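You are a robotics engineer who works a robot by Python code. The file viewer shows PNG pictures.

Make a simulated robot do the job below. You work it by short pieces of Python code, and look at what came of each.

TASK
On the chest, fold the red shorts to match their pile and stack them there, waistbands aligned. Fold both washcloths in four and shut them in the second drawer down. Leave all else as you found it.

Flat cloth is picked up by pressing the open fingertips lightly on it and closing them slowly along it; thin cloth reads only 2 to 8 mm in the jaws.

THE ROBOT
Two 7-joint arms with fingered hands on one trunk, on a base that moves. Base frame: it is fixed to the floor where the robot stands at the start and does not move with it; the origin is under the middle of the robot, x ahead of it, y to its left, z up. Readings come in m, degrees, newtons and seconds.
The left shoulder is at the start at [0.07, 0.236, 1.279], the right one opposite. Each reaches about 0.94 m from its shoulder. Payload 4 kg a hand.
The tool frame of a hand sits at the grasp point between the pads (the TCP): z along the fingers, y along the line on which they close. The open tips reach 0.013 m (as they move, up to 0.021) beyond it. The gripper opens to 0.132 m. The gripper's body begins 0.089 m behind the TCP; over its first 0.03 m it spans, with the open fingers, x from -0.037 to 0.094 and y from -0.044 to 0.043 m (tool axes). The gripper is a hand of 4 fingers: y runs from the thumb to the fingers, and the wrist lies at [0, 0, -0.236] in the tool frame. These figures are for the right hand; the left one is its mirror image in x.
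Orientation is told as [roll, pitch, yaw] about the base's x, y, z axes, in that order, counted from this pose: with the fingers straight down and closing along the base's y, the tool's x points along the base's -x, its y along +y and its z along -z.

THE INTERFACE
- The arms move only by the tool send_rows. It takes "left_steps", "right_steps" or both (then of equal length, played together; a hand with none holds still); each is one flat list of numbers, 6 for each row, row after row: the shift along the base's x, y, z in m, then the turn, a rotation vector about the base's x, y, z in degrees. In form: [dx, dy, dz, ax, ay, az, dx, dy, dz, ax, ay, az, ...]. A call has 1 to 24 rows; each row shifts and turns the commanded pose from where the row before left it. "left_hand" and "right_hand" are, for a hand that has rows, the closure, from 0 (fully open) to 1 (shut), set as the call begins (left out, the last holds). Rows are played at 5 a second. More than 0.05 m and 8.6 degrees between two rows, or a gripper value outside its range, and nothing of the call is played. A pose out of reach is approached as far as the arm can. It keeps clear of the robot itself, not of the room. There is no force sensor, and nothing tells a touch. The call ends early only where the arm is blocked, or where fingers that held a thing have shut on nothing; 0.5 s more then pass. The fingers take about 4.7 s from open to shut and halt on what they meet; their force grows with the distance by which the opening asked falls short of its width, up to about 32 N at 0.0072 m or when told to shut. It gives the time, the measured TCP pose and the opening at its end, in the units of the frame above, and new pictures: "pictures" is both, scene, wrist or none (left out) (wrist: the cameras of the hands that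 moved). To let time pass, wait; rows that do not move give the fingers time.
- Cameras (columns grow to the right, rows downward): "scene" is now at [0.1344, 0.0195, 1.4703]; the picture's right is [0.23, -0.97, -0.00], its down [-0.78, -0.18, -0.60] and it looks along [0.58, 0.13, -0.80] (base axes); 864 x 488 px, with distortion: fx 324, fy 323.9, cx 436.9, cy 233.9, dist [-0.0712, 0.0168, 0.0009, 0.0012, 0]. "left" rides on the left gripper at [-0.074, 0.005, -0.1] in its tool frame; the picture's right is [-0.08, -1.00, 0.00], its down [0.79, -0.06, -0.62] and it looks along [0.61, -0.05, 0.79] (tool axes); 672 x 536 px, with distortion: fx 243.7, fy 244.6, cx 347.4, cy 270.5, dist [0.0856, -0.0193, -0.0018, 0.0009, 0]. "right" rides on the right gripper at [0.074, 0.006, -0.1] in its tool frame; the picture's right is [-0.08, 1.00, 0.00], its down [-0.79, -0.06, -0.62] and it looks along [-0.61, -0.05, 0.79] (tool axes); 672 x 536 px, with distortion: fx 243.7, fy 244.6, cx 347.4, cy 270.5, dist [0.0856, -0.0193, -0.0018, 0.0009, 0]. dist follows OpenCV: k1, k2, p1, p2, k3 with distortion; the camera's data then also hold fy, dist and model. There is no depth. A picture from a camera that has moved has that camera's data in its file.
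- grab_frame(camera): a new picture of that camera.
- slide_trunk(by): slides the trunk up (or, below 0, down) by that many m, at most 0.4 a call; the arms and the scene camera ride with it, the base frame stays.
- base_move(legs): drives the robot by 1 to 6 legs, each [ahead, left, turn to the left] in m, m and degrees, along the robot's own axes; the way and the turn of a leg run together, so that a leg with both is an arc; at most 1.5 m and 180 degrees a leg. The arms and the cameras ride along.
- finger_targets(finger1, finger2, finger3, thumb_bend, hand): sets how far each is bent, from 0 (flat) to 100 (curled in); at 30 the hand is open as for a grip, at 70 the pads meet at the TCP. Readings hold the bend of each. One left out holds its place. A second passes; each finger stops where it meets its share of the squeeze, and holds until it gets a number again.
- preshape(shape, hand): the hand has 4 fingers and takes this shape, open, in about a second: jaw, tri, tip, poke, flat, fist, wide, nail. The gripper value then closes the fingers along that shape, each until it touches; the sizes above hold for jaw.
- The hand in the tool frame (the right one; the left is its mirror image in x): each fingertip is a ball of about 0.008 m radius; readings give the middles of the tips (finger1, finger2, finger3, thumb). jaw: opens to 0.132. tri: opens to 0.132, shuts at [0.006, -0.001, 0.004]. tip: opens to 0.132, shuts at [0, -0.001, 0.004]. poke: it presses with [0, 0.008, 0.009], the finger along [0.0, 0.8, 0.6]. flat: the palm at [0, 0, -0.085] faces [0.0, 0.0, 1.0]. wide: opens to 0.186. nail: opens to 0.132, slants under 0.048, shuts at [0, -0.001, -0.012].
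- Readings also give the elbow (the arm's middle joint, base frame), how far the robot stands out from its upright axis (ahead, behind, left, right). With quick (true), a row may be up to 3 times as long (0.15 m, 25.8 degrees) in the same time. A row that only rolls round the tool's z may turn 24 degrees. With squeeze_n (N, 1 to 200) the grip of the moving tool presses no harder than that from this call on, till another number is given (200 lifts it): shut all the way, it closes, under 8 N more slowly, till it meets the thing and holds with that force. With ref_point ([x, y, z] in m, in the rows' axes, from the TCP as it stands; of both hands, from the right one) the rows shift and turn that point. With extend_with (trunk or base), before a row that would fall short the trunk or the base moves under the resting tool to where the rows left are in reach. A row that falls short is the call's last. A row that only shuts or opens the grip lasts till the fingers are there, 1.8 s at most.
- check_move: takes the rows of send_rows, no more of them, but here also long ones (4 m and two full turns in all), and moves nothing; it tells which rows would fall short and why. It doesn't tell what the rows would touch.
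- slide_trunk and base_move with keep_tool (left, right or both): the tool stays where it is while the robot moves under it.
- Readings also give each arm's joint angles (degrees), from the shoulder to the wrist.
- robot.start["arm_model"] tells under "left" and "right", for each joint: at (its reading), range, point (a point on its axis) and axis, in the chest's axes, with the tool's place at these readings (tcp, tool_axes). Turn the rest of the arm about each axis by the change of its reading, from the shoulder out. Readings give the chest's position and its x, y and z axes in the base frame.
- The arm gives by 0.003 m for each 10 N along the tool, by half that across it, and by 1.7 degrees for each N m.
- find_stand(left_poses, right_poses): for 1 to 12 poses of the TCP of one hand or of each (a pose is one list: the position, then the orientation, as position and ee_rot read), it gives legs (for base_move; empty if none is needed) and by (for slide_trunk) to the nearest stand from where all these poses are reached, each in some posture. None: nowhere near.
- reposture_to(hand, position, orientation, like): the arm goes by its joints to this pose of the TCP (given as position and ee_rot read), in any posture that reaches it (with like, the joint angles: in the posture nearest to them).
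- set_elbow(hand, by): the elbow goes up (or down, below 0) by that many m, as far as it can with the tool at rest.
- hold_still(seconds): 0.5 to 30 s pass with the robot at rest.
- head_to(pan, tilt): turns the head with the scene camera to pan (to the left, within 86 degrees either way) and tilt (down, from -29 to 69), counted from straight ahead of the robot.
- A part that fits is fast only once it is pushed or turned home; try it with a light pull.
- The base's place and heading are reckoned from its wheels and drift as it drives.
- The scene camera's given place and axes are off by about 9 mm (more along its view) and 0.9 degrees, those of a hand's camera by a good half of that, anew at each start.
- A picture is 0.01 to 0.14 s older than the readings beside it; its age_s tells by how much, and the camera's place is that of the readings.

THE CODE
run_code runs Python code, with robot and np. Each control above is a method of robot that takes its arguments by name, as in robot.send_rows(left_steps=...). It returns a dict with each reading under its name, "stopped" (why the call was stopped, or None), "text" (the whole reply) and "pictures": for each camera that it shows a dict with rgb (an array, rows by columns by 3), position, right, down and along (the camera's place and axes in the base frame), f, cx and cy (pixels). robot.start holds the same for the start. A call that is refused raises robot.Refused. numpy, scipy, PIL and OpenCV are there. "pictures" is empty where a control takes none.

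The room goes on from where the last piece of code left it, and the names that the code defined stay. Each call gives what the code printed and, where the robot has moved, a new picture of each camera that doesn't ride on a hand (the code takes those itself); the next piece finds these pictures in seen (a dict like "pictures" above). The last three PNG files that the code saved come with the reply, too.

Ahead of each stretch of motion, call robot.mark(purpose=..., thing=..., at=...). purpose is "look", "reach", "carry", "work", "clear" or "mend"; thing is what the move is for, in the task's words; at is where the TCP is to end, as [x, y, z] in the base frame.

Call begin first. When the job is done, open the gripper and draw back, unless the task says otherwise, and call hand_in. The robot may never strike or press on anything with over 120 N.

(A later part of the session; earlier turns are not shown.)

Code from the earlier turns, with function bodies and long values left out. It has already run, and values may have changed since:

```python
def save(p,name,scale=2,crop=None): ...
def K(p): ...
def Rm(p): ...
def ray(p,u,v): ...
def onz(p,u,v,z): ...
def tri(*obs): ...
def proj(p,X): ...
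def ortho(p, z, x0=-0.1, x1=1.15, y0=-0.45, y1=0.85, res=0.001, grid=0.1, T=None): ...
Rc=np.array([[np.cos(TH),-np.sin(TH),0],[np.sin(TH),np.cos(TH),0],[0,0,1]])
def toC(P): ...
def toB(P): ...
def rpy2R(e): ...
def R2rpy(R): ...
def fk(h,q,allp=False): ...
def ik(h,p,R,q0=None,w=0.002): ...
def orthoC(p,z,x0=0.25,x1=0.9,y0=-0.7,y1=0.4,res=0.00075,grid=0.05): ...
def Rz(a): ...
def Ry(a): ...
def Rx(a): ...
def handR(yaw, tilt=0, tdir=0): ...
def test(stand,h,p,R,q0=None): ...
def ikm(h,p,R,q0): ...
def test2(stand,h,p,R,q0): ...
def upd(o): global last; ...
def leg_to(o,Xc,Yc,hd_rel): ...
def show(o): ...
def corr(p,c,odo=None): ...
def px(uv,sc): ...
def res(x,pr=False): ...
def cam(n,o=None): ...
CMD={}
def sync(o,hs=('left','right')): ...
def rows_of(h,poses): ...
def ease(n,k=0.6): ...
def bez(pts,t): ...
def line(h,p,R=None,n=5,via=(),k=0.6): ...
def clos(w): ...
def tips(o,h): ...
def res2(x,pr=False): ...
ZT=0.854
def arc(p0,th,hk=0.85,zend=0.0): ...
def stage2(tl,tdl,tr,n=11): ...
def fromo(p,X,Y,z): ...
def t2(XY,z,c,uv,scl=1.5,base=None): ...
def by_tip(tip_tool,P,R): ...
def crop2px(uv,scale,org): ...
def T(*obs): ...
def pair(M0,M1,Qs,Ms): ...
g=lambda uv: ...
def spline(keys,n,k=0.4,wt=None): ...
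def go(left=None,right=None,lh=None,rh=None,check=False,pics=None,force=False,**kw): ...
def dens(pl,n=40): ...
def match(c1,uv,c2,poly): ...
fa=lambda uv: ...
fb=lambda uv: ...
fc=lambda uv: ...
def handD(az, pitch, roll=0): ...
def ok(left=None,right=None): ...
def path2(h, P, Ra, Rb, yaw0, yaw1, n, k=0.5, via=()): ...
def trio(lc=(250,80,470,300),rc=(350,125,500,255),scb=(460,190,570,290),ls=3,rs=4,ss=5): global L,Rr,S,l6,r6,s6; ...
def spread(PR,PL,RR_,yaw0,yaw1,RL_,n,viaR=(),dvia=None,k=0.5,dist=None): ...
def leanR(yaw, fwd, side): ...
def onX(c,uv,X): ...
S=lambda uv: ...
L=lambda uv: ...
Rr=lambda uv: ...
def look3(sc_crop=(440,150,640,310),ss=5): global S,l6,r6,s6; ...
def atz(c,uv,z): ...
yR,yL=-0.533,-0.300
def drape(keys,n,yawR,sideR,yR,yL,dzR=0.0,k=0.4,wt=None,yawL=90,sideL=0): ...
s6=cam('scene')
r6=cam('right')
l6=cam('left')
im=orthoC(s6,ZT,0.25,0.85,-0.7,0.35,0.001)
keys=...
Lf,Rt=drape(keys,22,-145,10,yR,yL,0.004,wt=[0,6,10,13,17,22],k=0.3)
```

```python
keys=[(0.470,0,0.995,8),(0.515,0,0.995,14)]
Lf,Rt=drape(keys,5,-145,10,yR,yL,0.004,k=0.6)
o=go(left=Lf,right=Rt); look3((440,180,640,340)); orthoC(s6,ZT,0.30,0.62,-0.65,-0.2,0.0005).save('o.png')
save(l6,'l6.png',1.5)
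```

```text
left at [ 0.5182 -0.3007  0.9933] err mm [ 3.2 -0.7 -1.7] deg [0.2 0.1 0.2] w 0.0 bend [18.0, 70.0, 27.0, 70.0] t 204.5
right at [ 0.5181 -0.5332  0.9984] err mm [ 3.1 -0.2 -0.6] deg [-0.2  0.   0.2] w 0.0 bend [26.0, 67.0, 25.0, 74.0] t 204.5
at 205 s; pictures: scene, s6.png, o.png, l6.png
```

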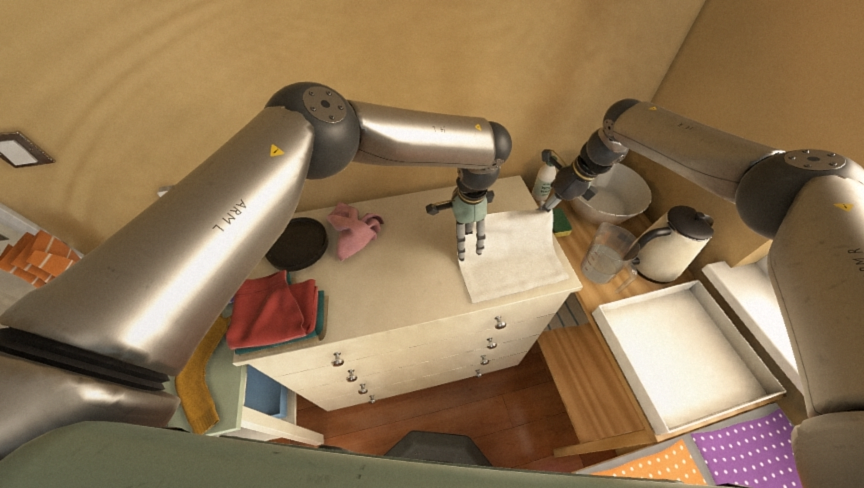

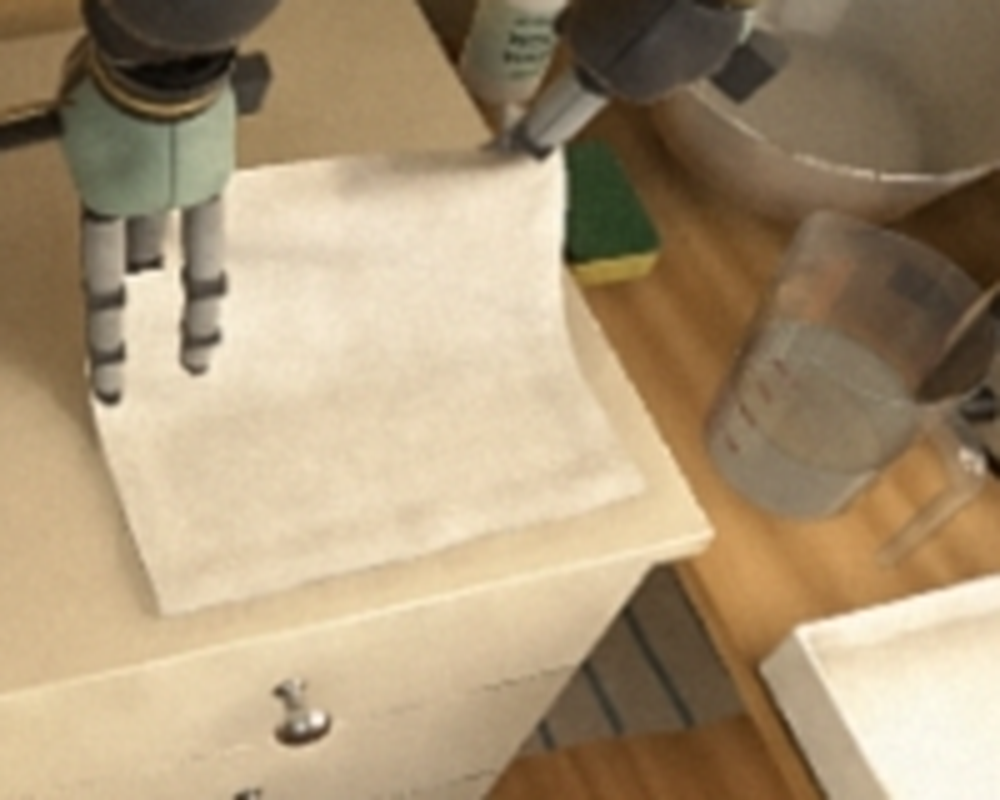

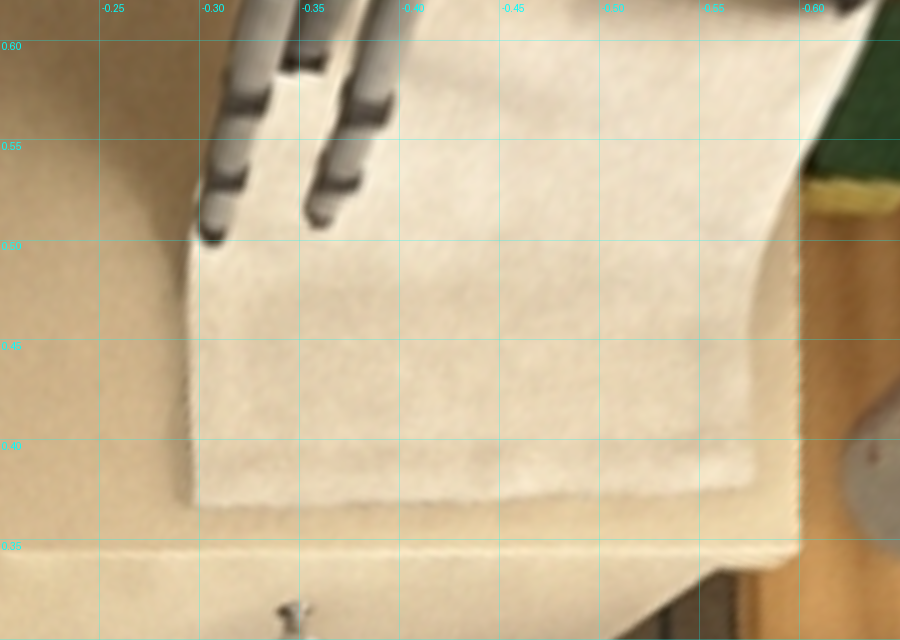

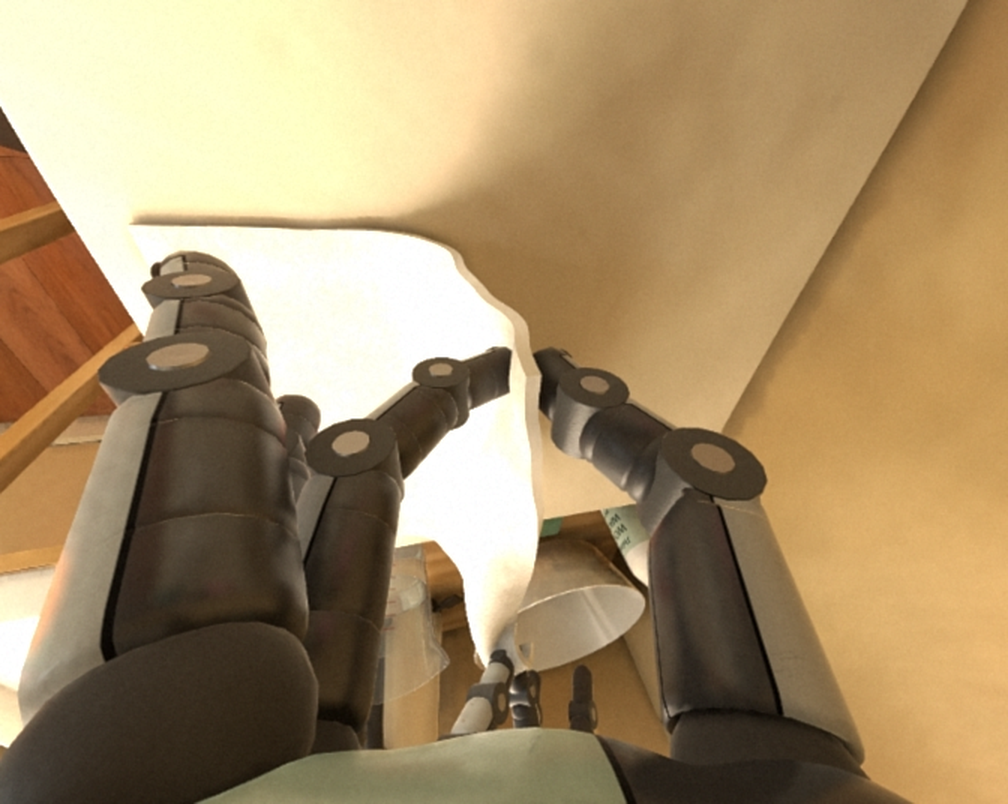

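```python
print('C left cam',atz(l6,g((132,225)),ZT+0.004),'C scene',atz(s6,S((162,612)),ZT+0.003),'B scene',atz(s6,S((646,490)),ZT+0.003))
print('C tri',T((l6,g((132,225))),(s6,S((162,612)))))
for q in [(250,227),(380,230)]: print(atz(l6,g(q),ZT+0.004))
# held corner D along its ray, about 0.0232 above the pinch
o_,d=ray(l6,*g((532,376))); o_=toC(o_); d=Rc.T@d
for t in (0.085,0.09,0.095,0.10,0.105,0.11): print(t,(o_+t*d).round(4),(CMD['left'][1].T@(o_+t*d-toC(o['left_position']))).round(4))
save(r6,'r6.png',1.5)
```

```text
C left cam [ 0.363 -0.291  0.858] C scene [ 0.368 -0.296  0.857] B scene [ 0.376 -0.574  0.857]
C tri (array([ 0.3651, -0.2926,  0.8629]), [0.0024, 0.0024])
[ 0.409 -0.289  0.858]
[ 0.47  -0.287  0.858]
0.085 [ 0.5105 -0.2777  1.0232] [-0.023   0.0002 -0.0309]
0.09 [ 0.5119 -0.2804  1.0192] [-0.0203 -0.0002 -0.0267]
0.095 [ 0.5132 -0.283   1.0153] [-0.0176 -0.0005 -0.0225]
0.1 [ 0.5146 -0.2857  1.0113] [-0.0149 -0.0009 -0.0183]
0.105 [ 0.516  -0.2884  1.0073] [-0.0122 -0.0013 -0.0141]
0.11 [ 0.5173 -0.2911  1.0033] [-0.0095 -0.0016 -0.0099]
at 205 s; pictures: r6.png
```

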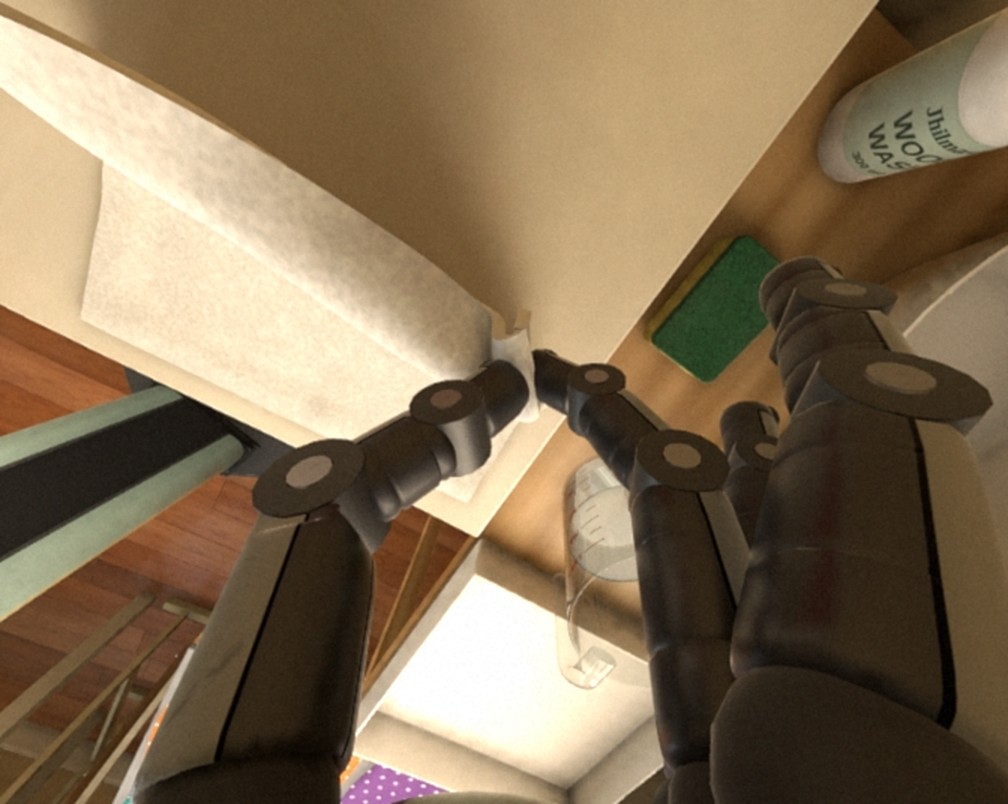

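```python
keys=[(0.515,0,0.995,14),(0.47,0,0.982,16),(0.43,0,0.950,21),(0.402,0,0.912,26),(0.394,0,0.886,28)]
K=spline(keys,14,0.6); tt=ease(14,0.6)
Lf=[(np.array([x,-0.300-0.007*t,z]),leanR(90,f,0)) for (x,_,z,f),t in zip(K,tt)]
Rt=[(np.array([x+0.010*t,-0.533-0.007*t,z+0.004*(1-t)]),leanR(-145+15*t,f+10*t,10)) for (x,_,z,f),t in zip(K,tt)]
o=go(left=Lf,right=Rt); print(tips(o,'left').round(3),tips(o,'right').round(3))
look3((440,200,640,360)); orthoC(s6,ZT+0.005,0.30,0.62,-0.65,-0.2,0.0005).save('o.png')
save(l6,'l6.png',1.5); save(r6,'r6.png',1.5)
```

```text
left at [ 0.3972 -0.3069  0.885 ] err mm [ 3.2  0.1 -1. ] deg [-0.1  0.2 -0. ] w 0.0 bend [17.0, 69.0, 27.0, 70.0] t 208.6
right at [ 0.4073 -0.5398  0.8856] err mm [ 3.3  0.2 -0.4] deg [ 0.1  0.2 -0. ] w 0.0 bend [26.0, 67.0, 25.0, 74.0] t 208.6
[[ 0.322 -0.284  0.844]
 [ 0.393 -0.308  0.875]
 [ 0.33  -0.33   0.845]
 [ 0.406 -0.307  0.885]] [[ 0.472 -0.572  0.924]
 [ 0.42  -0.546  0.884]
 [ 0.453 -0.607  0.901]
 [ 0.405 -0.539  0.884]]
at 209 s; pictures: scene, o.png, l6.png, r6.png
```

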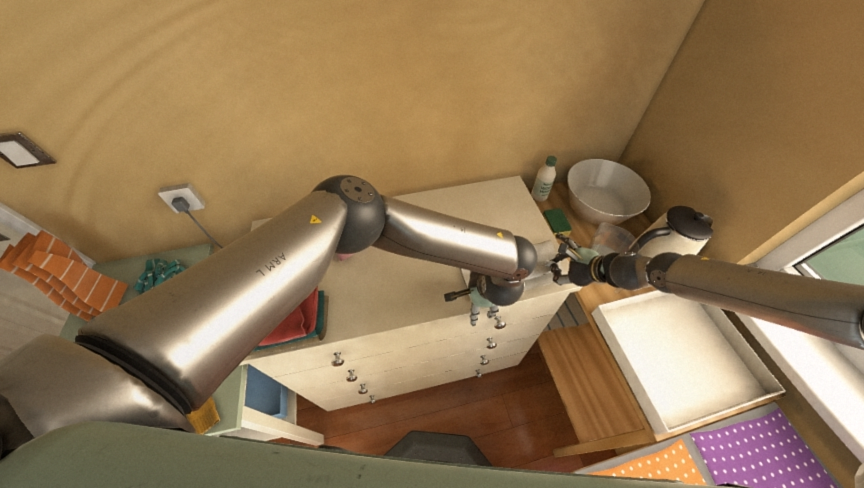

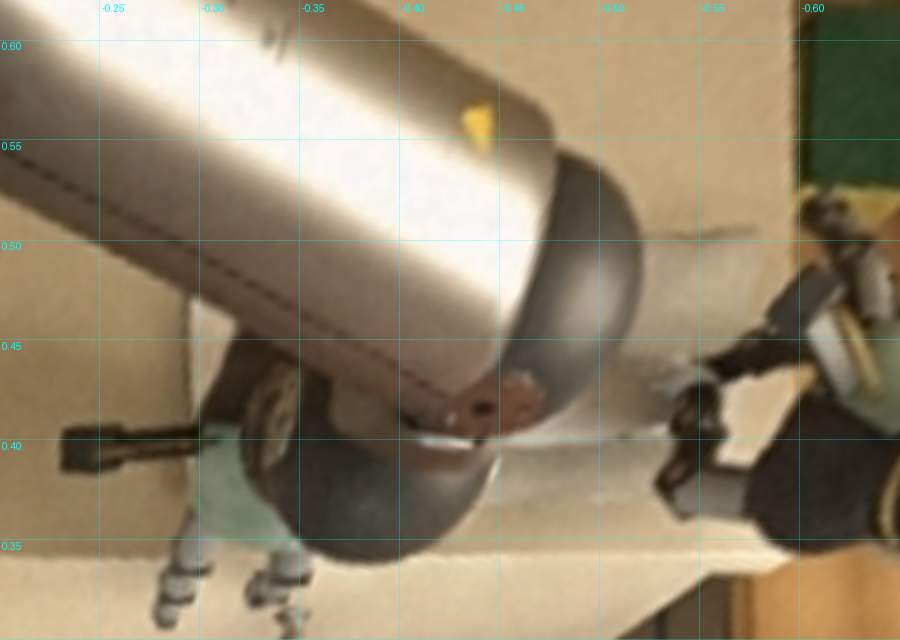

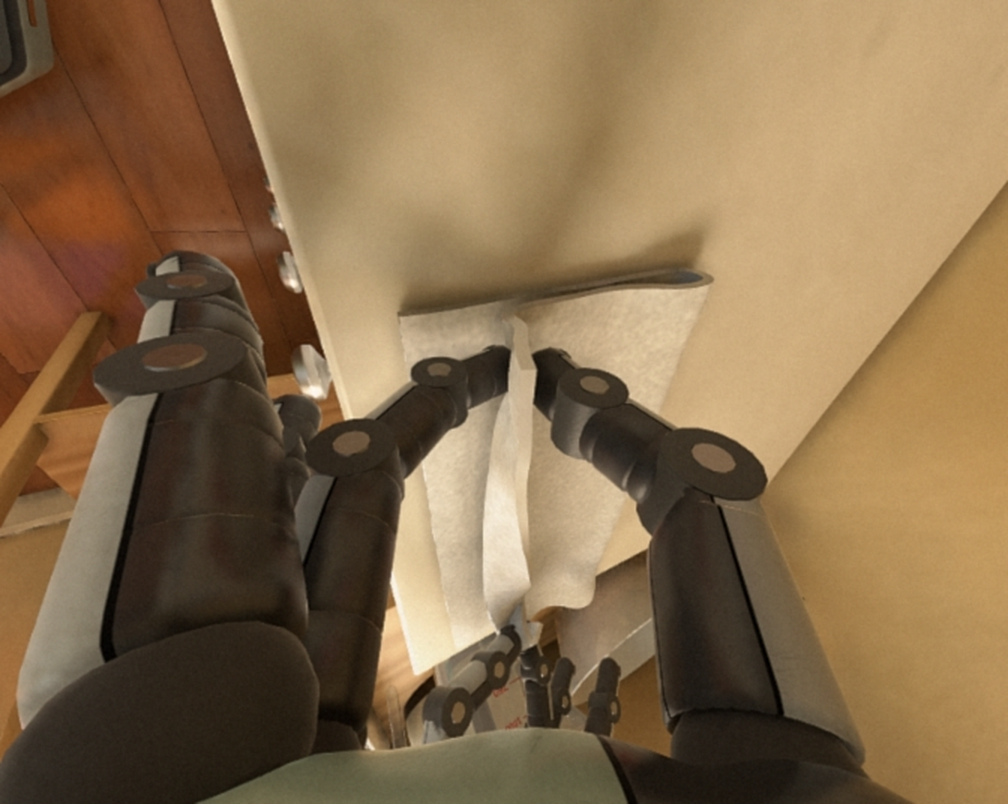

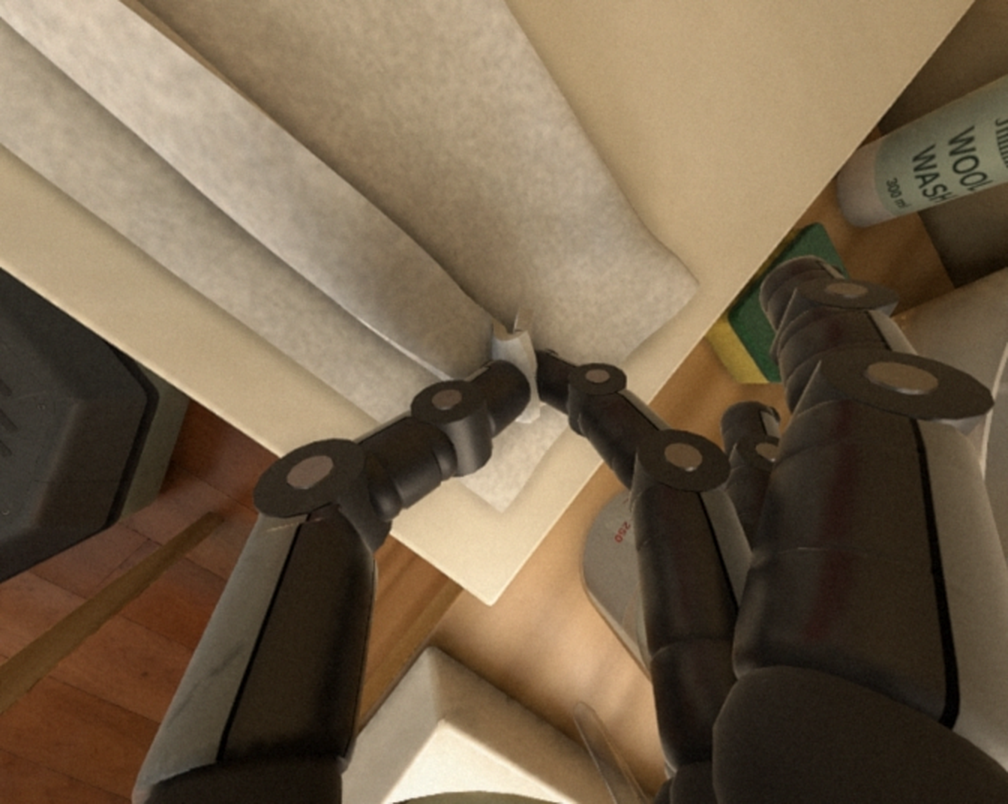

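```python
print('left: C',atz(l6,g((399,315)),ZT+0.004),'fold',atz(l6,g((713,279)),ZT+0.008))
print('right: B',atz(r6,g((502,513)),ZT+0.004),'fold',atz(r6,g((699,287)),ZT+0.008),atz(r6,g((505,0)),ZT+0.01),atz(r6,g((610,190)),ZT+0.01), 'near edge',atz(r6,g((0,148)),ZT+0.004))
```

```text
Traceback (most recent call last):
  File "code102", line 1, in <module>
    print('left: C',atz(l6,g((399,315)),ZT+0.004),'fold',atz(l6,g((713,279)),ZT+0.008))
                    ~~~^^^^^^^^^^^^^^^^^^^^^^^^^^
  File "code92", line 5, in atz
    def atz(c,uv,z): return toC(onz(c,*uv,z)).round(3)
                                ~~~^^^^^^^^^
  File "code2", line 8, in onz
    o,d=ray(p,u,v); return o+d*(z-o[2])/d[2]
        ~~~^^^^^^^
  File "code2", line 5, in ray
    n=cv2.undistortPointsIter(np.array([[[u,v]]],float),K(p),np.array(p['dist'],float),None,None,(3,100,1e-9))[0,0]
                                                        ~^^^
TypeError: 'numpy.ndarray' object is not callable
at 209 s; pictures: none, as the robot has not moved
```

```python
def K(p): return np.array([[p['f'],0,p['cx']],[0,p.get('fy',p['f']),p['cy']],[0,0,1]],float)
print('left: C',atz(l6,g((399,315)),ZT+0.004),'fold',atz(l6,g((713,279)),ZT+0.008))
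print('right: B',atz(r6,g((502,513)),ZT+0.004),'fold',atz(r6,g((699,287)),ZT+0.008),atz(r6,g((505,0)),ZT+0.01),atz(r6,g((610,190)),ZT+0.01), 'near edge',atz(r6,g((0,148)),ZT+0.004))
```

```text
left: C [ 0.365 -0.29   0.858] fold [ 0.508 -0.291  0.862]
right: B [ 0.375 -0.578  0.858] fold [ 0.506 -0.581  0.862] [ 0.505 -0.458  0.864] [ 0.497 -0.524  0.864] near edge [ 0.368 -0.413  0.858]
at 209 s; pictures: none, as the robot has not moved
```

```python
wt=[0,3,6,9,11,14,17,20,23]
kl=[(0.394,-0.307,0.886,28),(0.418,-0.306,0.925,22),(0.462,-0.304,0.965,15),(0.498,-0.302,0.984,12),(0.496,-0.302,0.981,14),(0.468,-0.304,0.970,18),(0.432,-0.305,0.942,22),(0.404,-0.307,0.908,26),(0.394,-0.307,0.886,28)]
kr=[(0.404,-0.540,0.886,38,-130,10),(0.428,-0.538,0.922,30,-135,10),(0.475,-0.535,0.960,22,-142,10),(0.514,-0.532,0.976,18,-145,10),(0.513,-0.532,0.972,22,-147,8),(0.488,-0.534,0.960,30,-151,6),(0.455,-0.536,0.935,38,-156,4),(0.430,-0.539,0.905,46,-161,1),(0.420,-0.540,0.885,50,-165,0)]
Kl=spline(kl,24,0.2,wt); Kr=spline(kr,24,0.2,wt)
Lf=[(k[:3],leanR(90,k[3],0)) for k in Kl]; Rt=[(k[:3],leanR(k[4],k[3],k[5])) for k in Kr]
print(max(np.linalg.norm(a[0]-b[0]) for a,b in zip(Lf,Rt)),ok(Lf,Rt))
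robot.mark(purpose='mend',thing='white washcloth: even out the first fold',at=toB([0.42,-0.54,0.885]).tolist())
o=go(left=Lf,right=Rt); print(tips(o,'left').round(3),tips(o,'right').round(3))
look3((440,200,640,360)); save(l6,'l6.png',1.5); save(r6,'r6.png',1.5)
```

```text
0.23444828854141805 every row is in reach
left at [ 0.3975 -0.3068  0.8843] err mm [ 3.5  0.2 -1.7] deg [-0.2  0.4 -0. ] w 0.0 bend [16.0, 69.0, 27.0, 70.0] t 214.1
right at [ 0.4234 -0.5403  0.8846] err mm [ 3.4 -0.3 -0.4] deg [ 0.1  0.3 -0.2] w 0.0 bend [26.0, 67.0, 25.0, 74.0] t 214.1
[[ 0.321 -0.284  0.844]
 [ 0.393 -0.308  0.875]
 [ 0.33  -0.33   0.845]
 [ 0.407 -0.307  0.884]] [[ 0.453 -0.61   0.914]
 [ 0.431 -0.552  0.882]
 [ 0.425 -0.623  0.881]
 [ 0.422 -0.538  0.884]]
at 214 s; pictures: scene, s6.png, l6.png, r6.png
```

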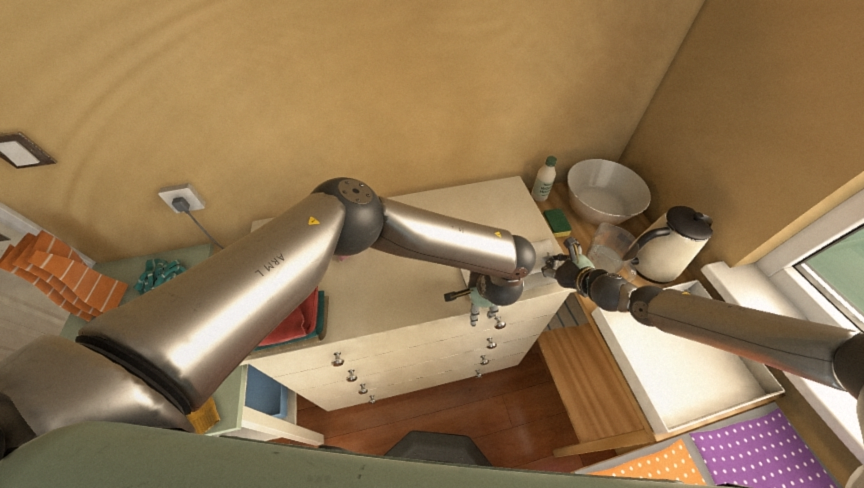

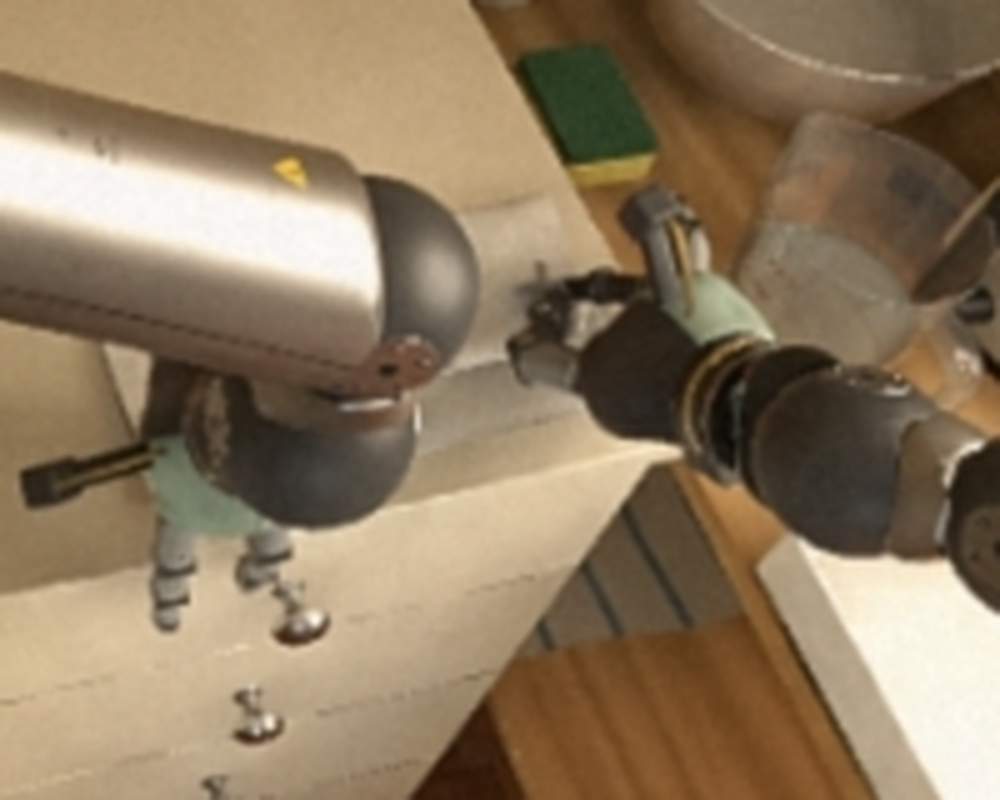

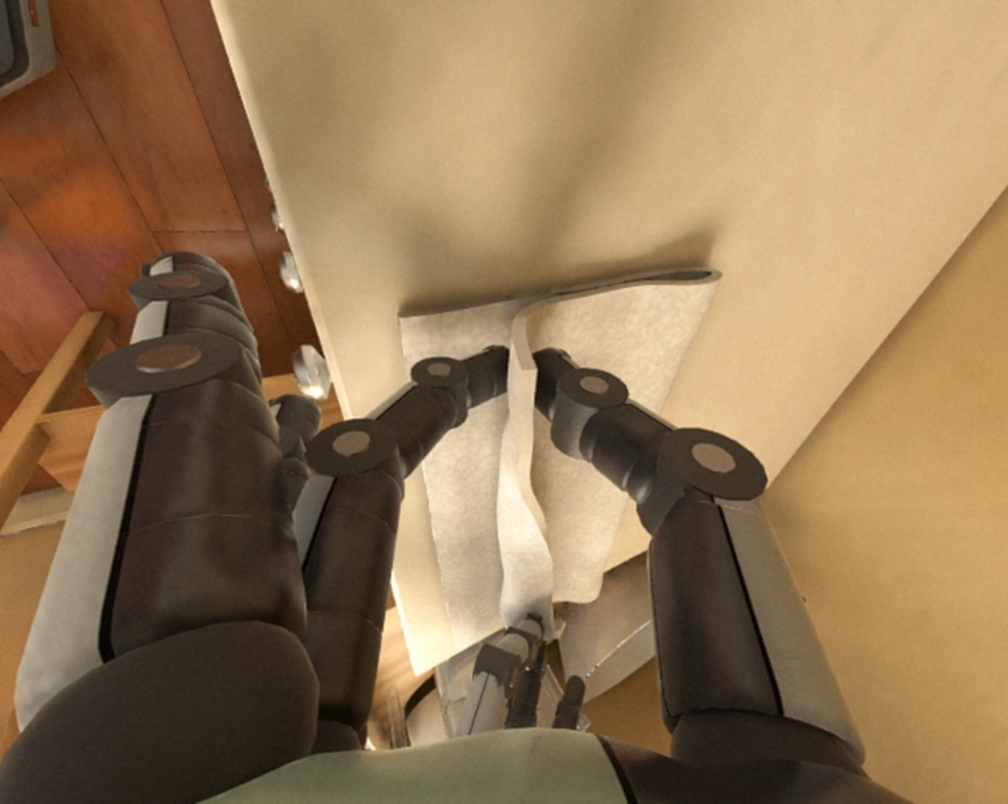

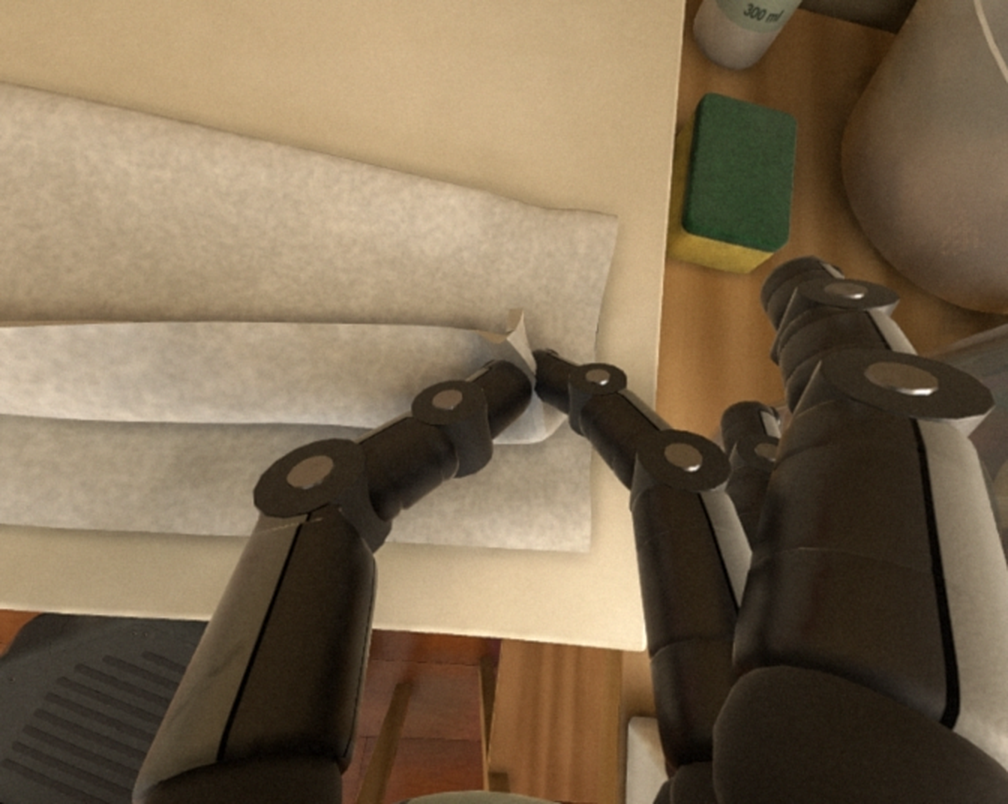

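```python
print('left: C',atz(l6,g((399,317)),ZT+0.004),'fold',atz(l6,g((722,275)),ZT+0.008))
print('right: B',atz(r6,g((589,552)),ZT+0.004),'near',atz(r6,g((0,524)),ZT+0.004),'fold',[atz(r6,g(q),ZT+0.009) for q in [(617,217),(520,202),(300,148),(0,82)]])
print('bulge',[atz(r6,g(q),ZT+0.018) for q in [(540,442),(300,425),(0,412)]])
polyL=dens([g(p) for p in [(532,372),(528,440),(531,490),(544,520),(552,560),(553,610)]])
for q in [(0,328),(200,321),(400,327),(490,338)]: print(q,match(r6,g(q),l6,polyL))
print(toC(r6['position']))
```

```text
left: C [ 0.365 -0.291  0.858] fold [ 0.512 -0.29   0.862]
right: B [ 0.374 -0.579  0.858] near [ 0.368 -0.402  0.858] fold [array([ 0.51 , -0.579,  0.863]), array([ 0.508, -0.537,  0.863]), array([ 0.509, -0.453,  0.863]), array([ 0.507, -0.36 ,  0.863])]
bulge [array([ 0.41 , -0.554,  0.872]), array([ 0.405, -0.478,  0.872]), array([ 0.399, -0.405,  0.872])]
(0, 328) [[0.429, -0.365, 0.842], [0.421, -0.402, 0.876], [0.414, -0.437, 0.909]]
(200, 321) [[0.458, -0.39, 0.796], [0.435, -0.44, 0.867], [0.427, -0.457, 0.891]]
(400, 327) [[0.494, -0.47, 0.743], [0.462, -0.489, 0.824], [0.437, -0.505, 0.888]]
(490, 338) [[0.485, -0.532, 0.773]]
[ 0.3939 -0.5319  0.9965]
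at 214 s; pictures: none, as the robot has not moved
```

```python
Lf=line('left',np.array([0.383,-0.307,0.886]),leanR(90,38,0),n=7)
Rt=line('right',np.array([0.386,-0.545,0.881]),leanR(-160,66,0),n=7,via=[np.array([0.40,-0.541,0.892])])
print(ok(Lf,Rt))
robot.mark(purpose='work',thing='white washcloth: fold in half',at=toB([0.386,-0.545,0.881]).tolist())
o=go(left=Lf,right=Rt); print(tips(o,'left').round(3),tips(o,'right').round(3)); show(o)
look3((440,200,640,360)); save(l6,'l6.png',1.5); save(r6,'r6.png',1.5)
```

```text
every row is in reach
left at [ 0.3862 -0.3075  0.8844] err mm [ 3.2 -0.5 -1.6] deg [ 0.1  0.3 -0.2] w 0.0 bend [16.0, 69.0, 27.0, 70.0] t 216.0
right at [ 0.3889 -0.5449  0.8812] err mm [2.9 0.1 0.2] deg [ 0.2  0.1 -0.2] w 0.0 bend [26.0, 67.0, 25.0, 74.0] t 216.0
[[ 0.318 -0.284  0.832]
 [ 0.384 -0.308  0.874]
 [ 0.326 -0.33   0.833]
 [ 0.395 -0.307  0.886]] [[ 0.412 -0.611  0.924]
 [ 0.398 -0.556  0.882]
 [ 0.394 -0.627  0.884]
 [ 0.388 -0.543  0.881]]
left C [ 0.3862 -0.3075  0.8844] rpyC [-37.7  -0.1  89.8] w 0.0 bend [16.0, 69.0, 27.0, 70.0] q [70.2, -14.5, -119.9, 68.8, -72.4, -45.8, 19.7]
right C [ 0.3889 -0.5449  0.8812] rpyC [  37.1   59.2 -138.7] w 0.0 bend [26.0, 67.0, 25.0, 74.0] q [40.0, 54.0, -101.9, 84.0, 36.0, -11.6, 141.2]
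t 216.0 base C [-0.0968 -0.0837] -18.3 chest z 1.4167
at 216 s; pictures: scene, s6.png, l6.png, r6.png
```

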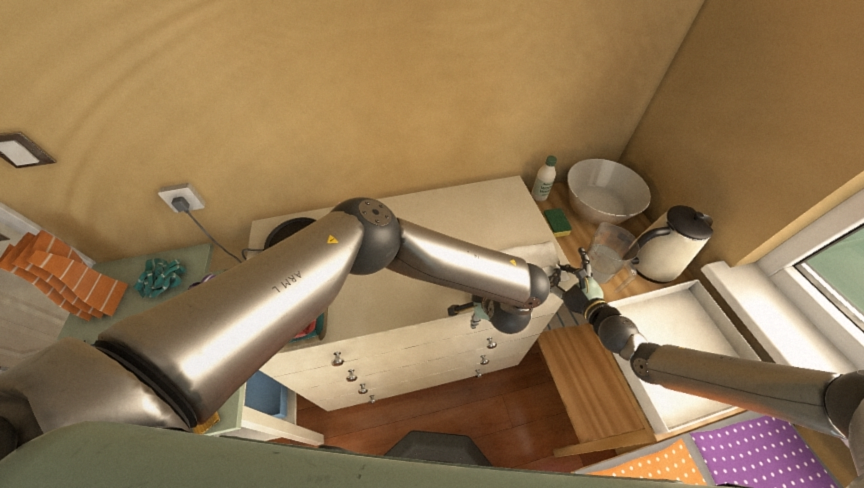

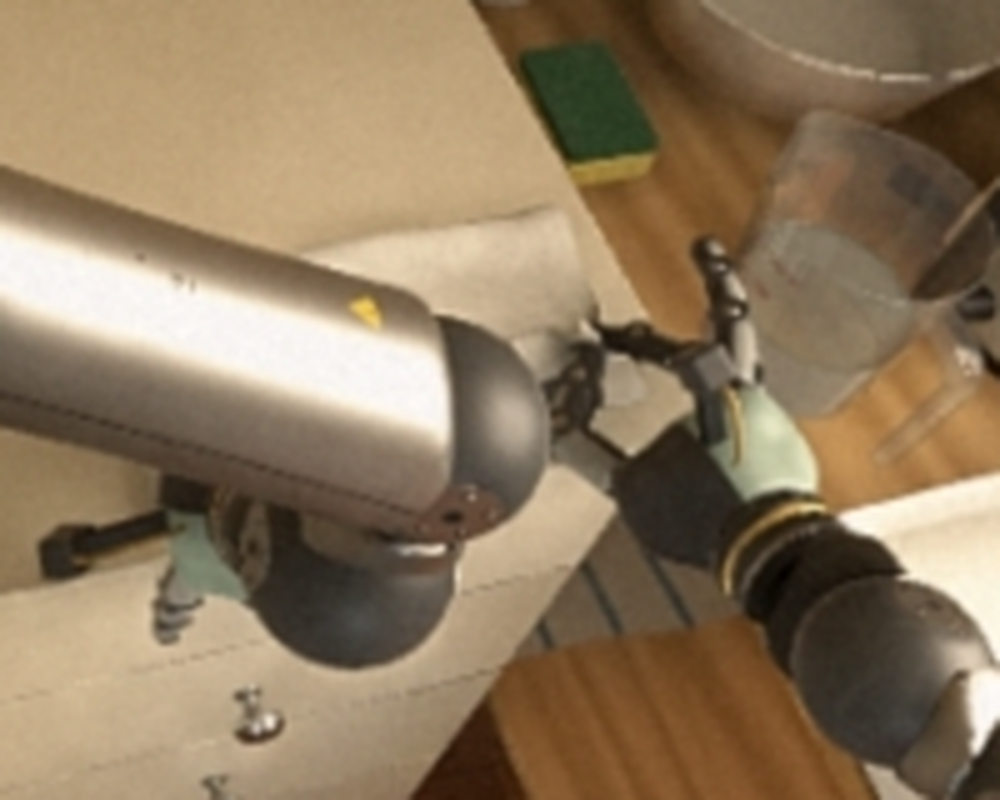

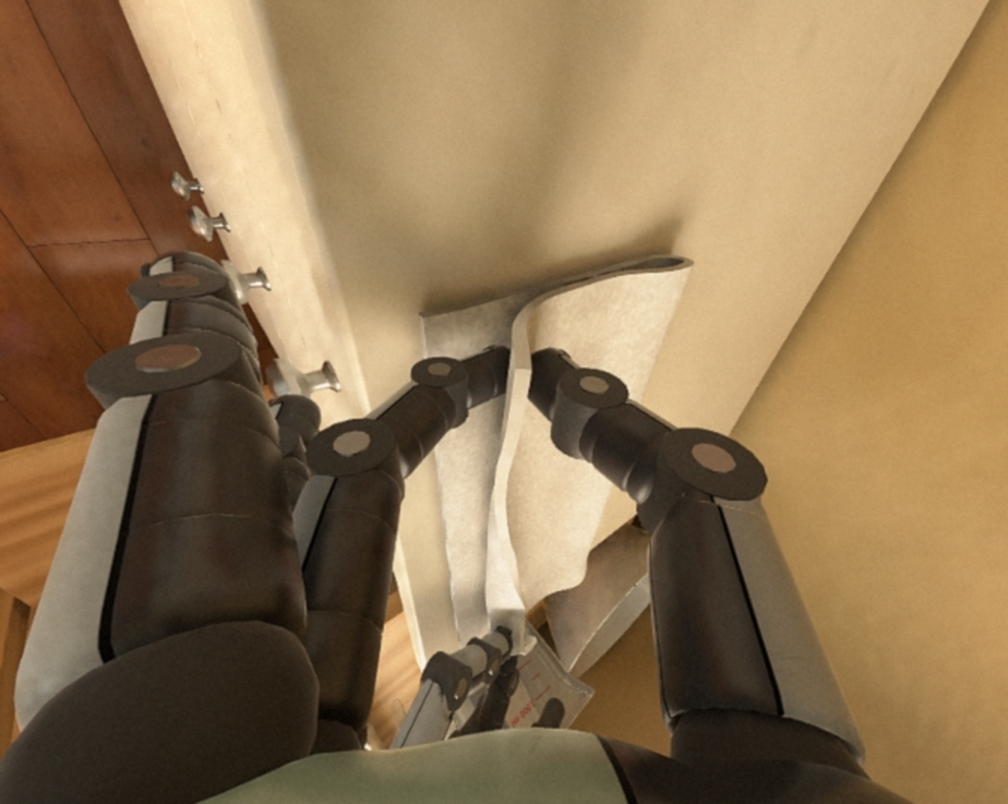

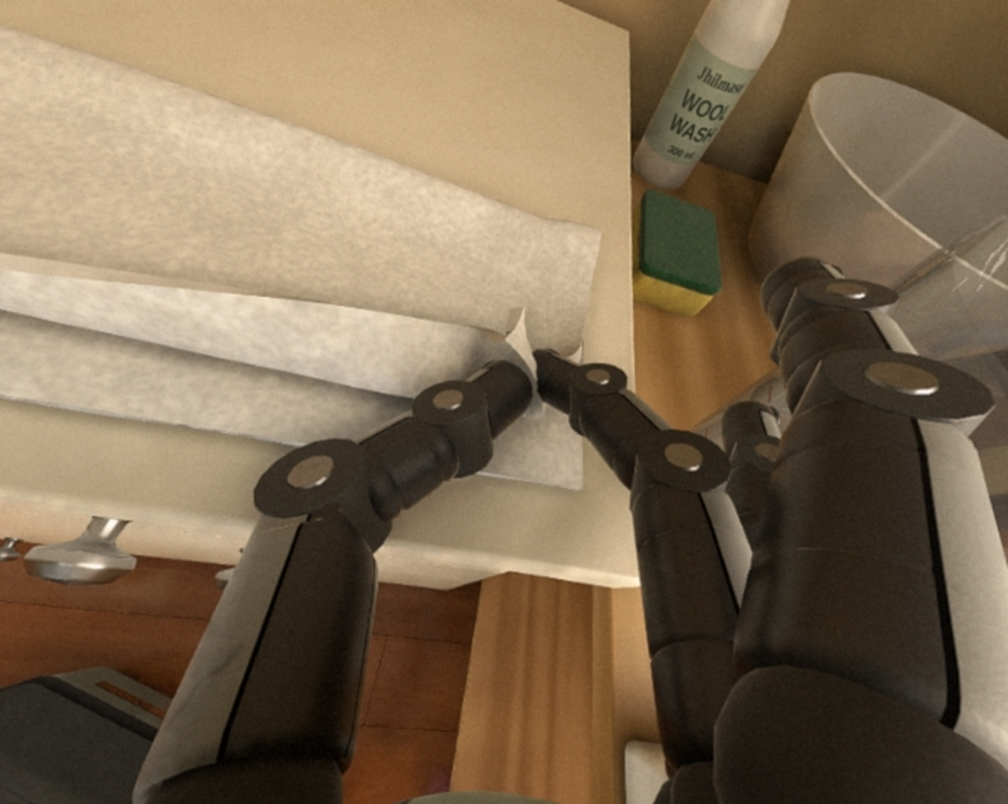

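```python
pl,Rl=CMD['left']; pr,Rr_=CMD['right']
dl=[(0,0,0.002),(0,0,0.004),(-0.001,0,0.006),(-0.003,0,0.007),(-0.008,0,0.008),(-0.018,0,0.010),(-0.032,0,0.016),(-0.048,0.003,0.030),(-0.060,0.008,0.05),(-0.066,0.012,0.07)]
dr=[(0,0,0.0),(0,0,0.001),(-0.001,0,0.001),(-0.003,0,0.002),(-0.008,0,0.003),(-0.018,0,0.005),(-0.032,0,0.012),(-0.046,0,0.028),(-0.056,0,0.05),(-0.060,0,0.07)]
Lf=[(pl+np.array(d),Ry(max(0,i-5)*3.0)@Rl) for i,d in enumerate(dl)]; Rt=[(pr+np.array(d),Ry(max(0,i-5)*5.0)@Rr_) for i,d in enumerate(dr)]
print(ok(Lf,Rt))
robot.mark(purpose='clear',thing='white washcloth',at=toB(Rt[-1][0]).tolist())
o=go(left=Lf,right=Rt,lh=clos(0.04),rh=clos(0.04)); show(o)
look3((440,200,640,360)); save(l6,'l6.png',1.5); save(r6,'r6.png',1.5)
```

```text
every row is in reach
left at [ 0.3204 -0.295   0.9552] err mm [ 3.4  0.  -0.8] deg [-0.2  0.  -0.1] w 0.0412 bend [1.0, 58.0, 1.0, 57.0] t 218.6
right at [ 0.3289 -0.5449  0.951 ] err mm [ 2.9  0.1 -0. ] deg [-0.2  0.3  0.1] w 0.0403 bend [1.0, 58.0, 0.0, 58.0] t 218.6
left C [ 0.3204 -0.295   0.9552] rpyC [-26.    0.2  89.9] w 0.0412 bend [1.0, 58.0, 1.0, 57.0] q [81.8, -11.9, -114.5, 89.0, -81.1, -30.2, 33.8]
right C [ 0.3289 -0.5449  0.951 ] rpyC [  19.5   42.2 -152.2] w 0.0403 bend [1.0, 58.0, 0.0, 58.0] q [55.4, 72.3, -100.5, 111.5, -0.2, -26.3, 150.3]
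t 218.6 base C [-0.0968 -0.0837] -18.3 chest z 1.4171
at 219 s; pictures: scene, s6.png, l6.png, r6.png
```

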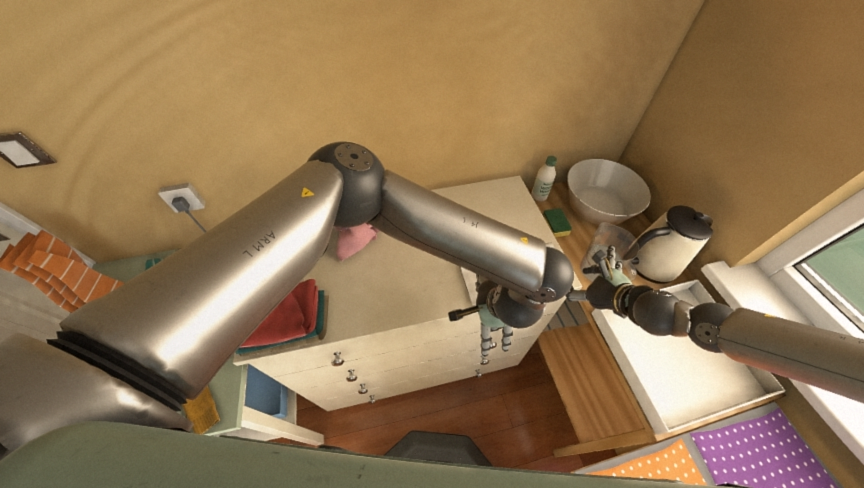

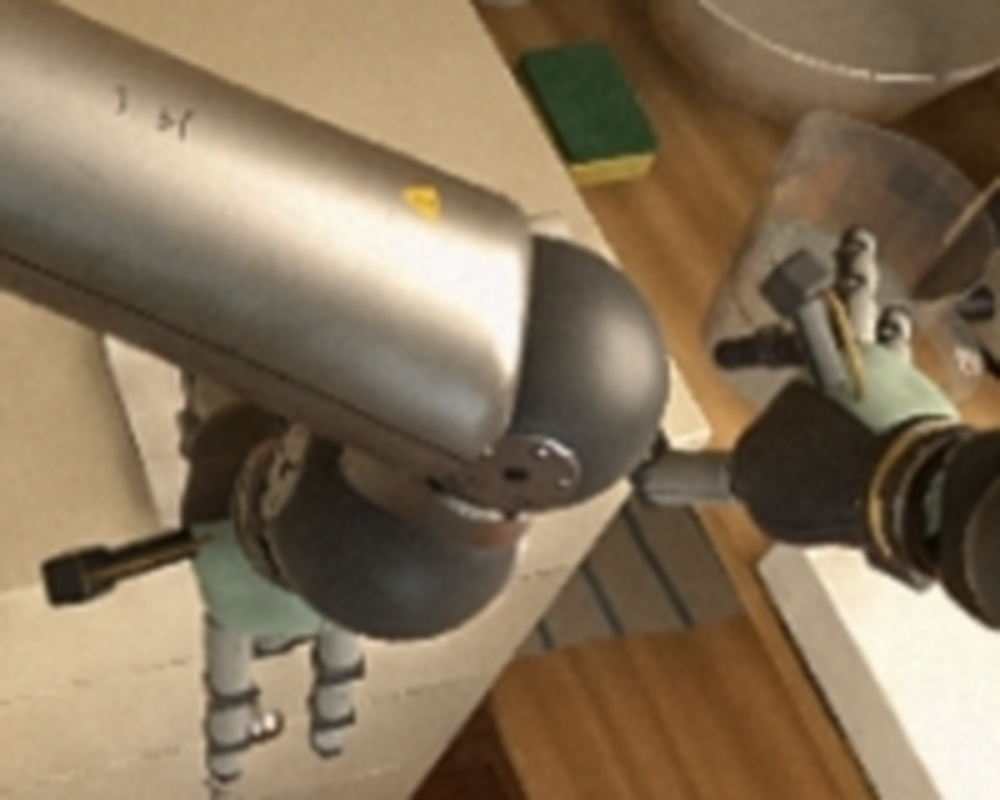

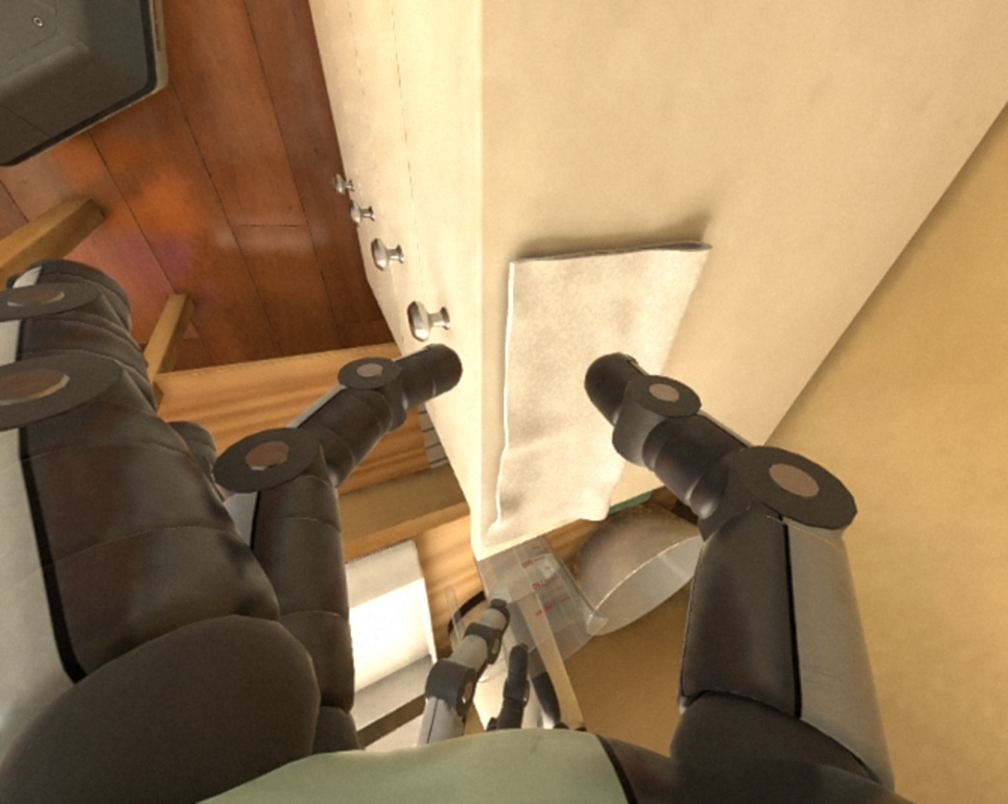

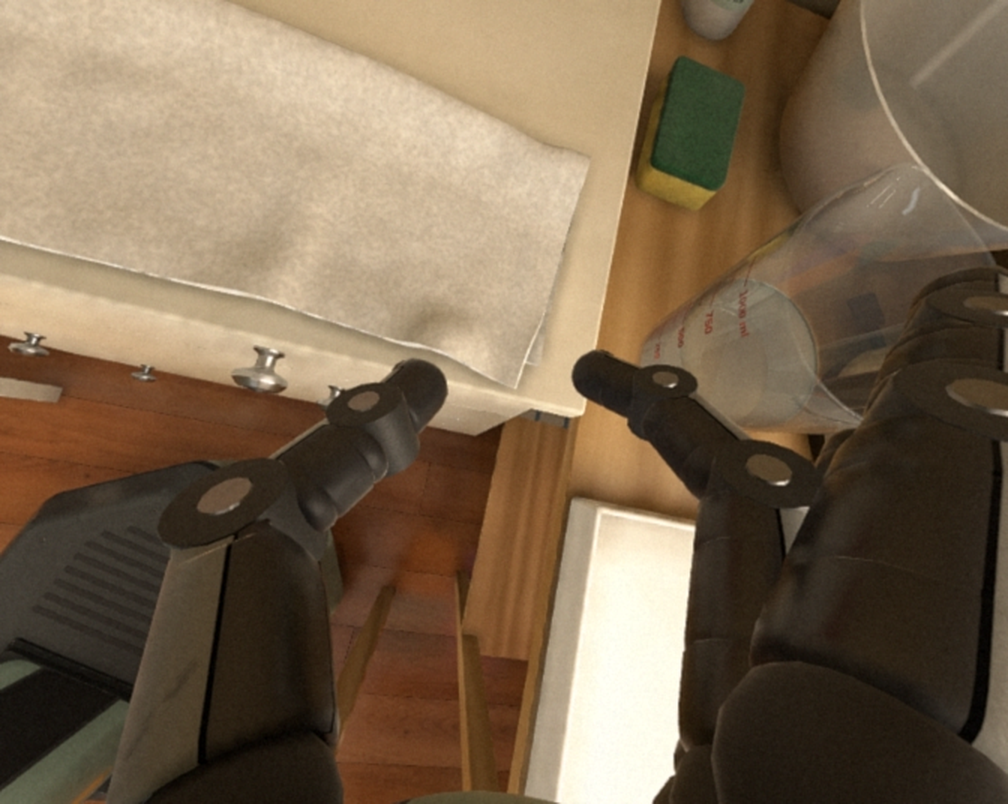

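```python
white_r=r6; white_l=l6
print(last['stands out'], last['trunk travel left (down, up)'])
robot.mark(purpose='reach',thing='pink washcloth',at=toB([0.633,-0.081,0.87]).tolist())
o=upd(robot.base_move(legs=[leg_to(last,-0.085,-0.09,0.0)])); sync(o); show(o)
look3((380,180,580,330),6)
```

```text
[0.61, 0.29, 0.3, 0.63] [-0.897, 0.043]
left C [ 0.3775 -0.1595  0.9549] rpyC [-25.9   0.1 108.3] w 0.0412 bend [1.0, 58.0, 1.0, 57.0] q [81.8, -11.9, -114.4, 88.8, -81.1, -30.1, 33.7]
right C [ 0.464  -0.3939  0.9508] rpyC [  19.5   42.2 -133.9] w 0.0403 bend [1.0, 58.0, 0.0, 58.0] q [55.4, 72.2, -100.5, 111.5, -0.2, -26.2, 150.3]
t 220.4 base C [-0.0835 -0.0894] 0.4 chest z 1.4172
at 220 s; pictures: scene, l6.png, r6.png, s6.png
```

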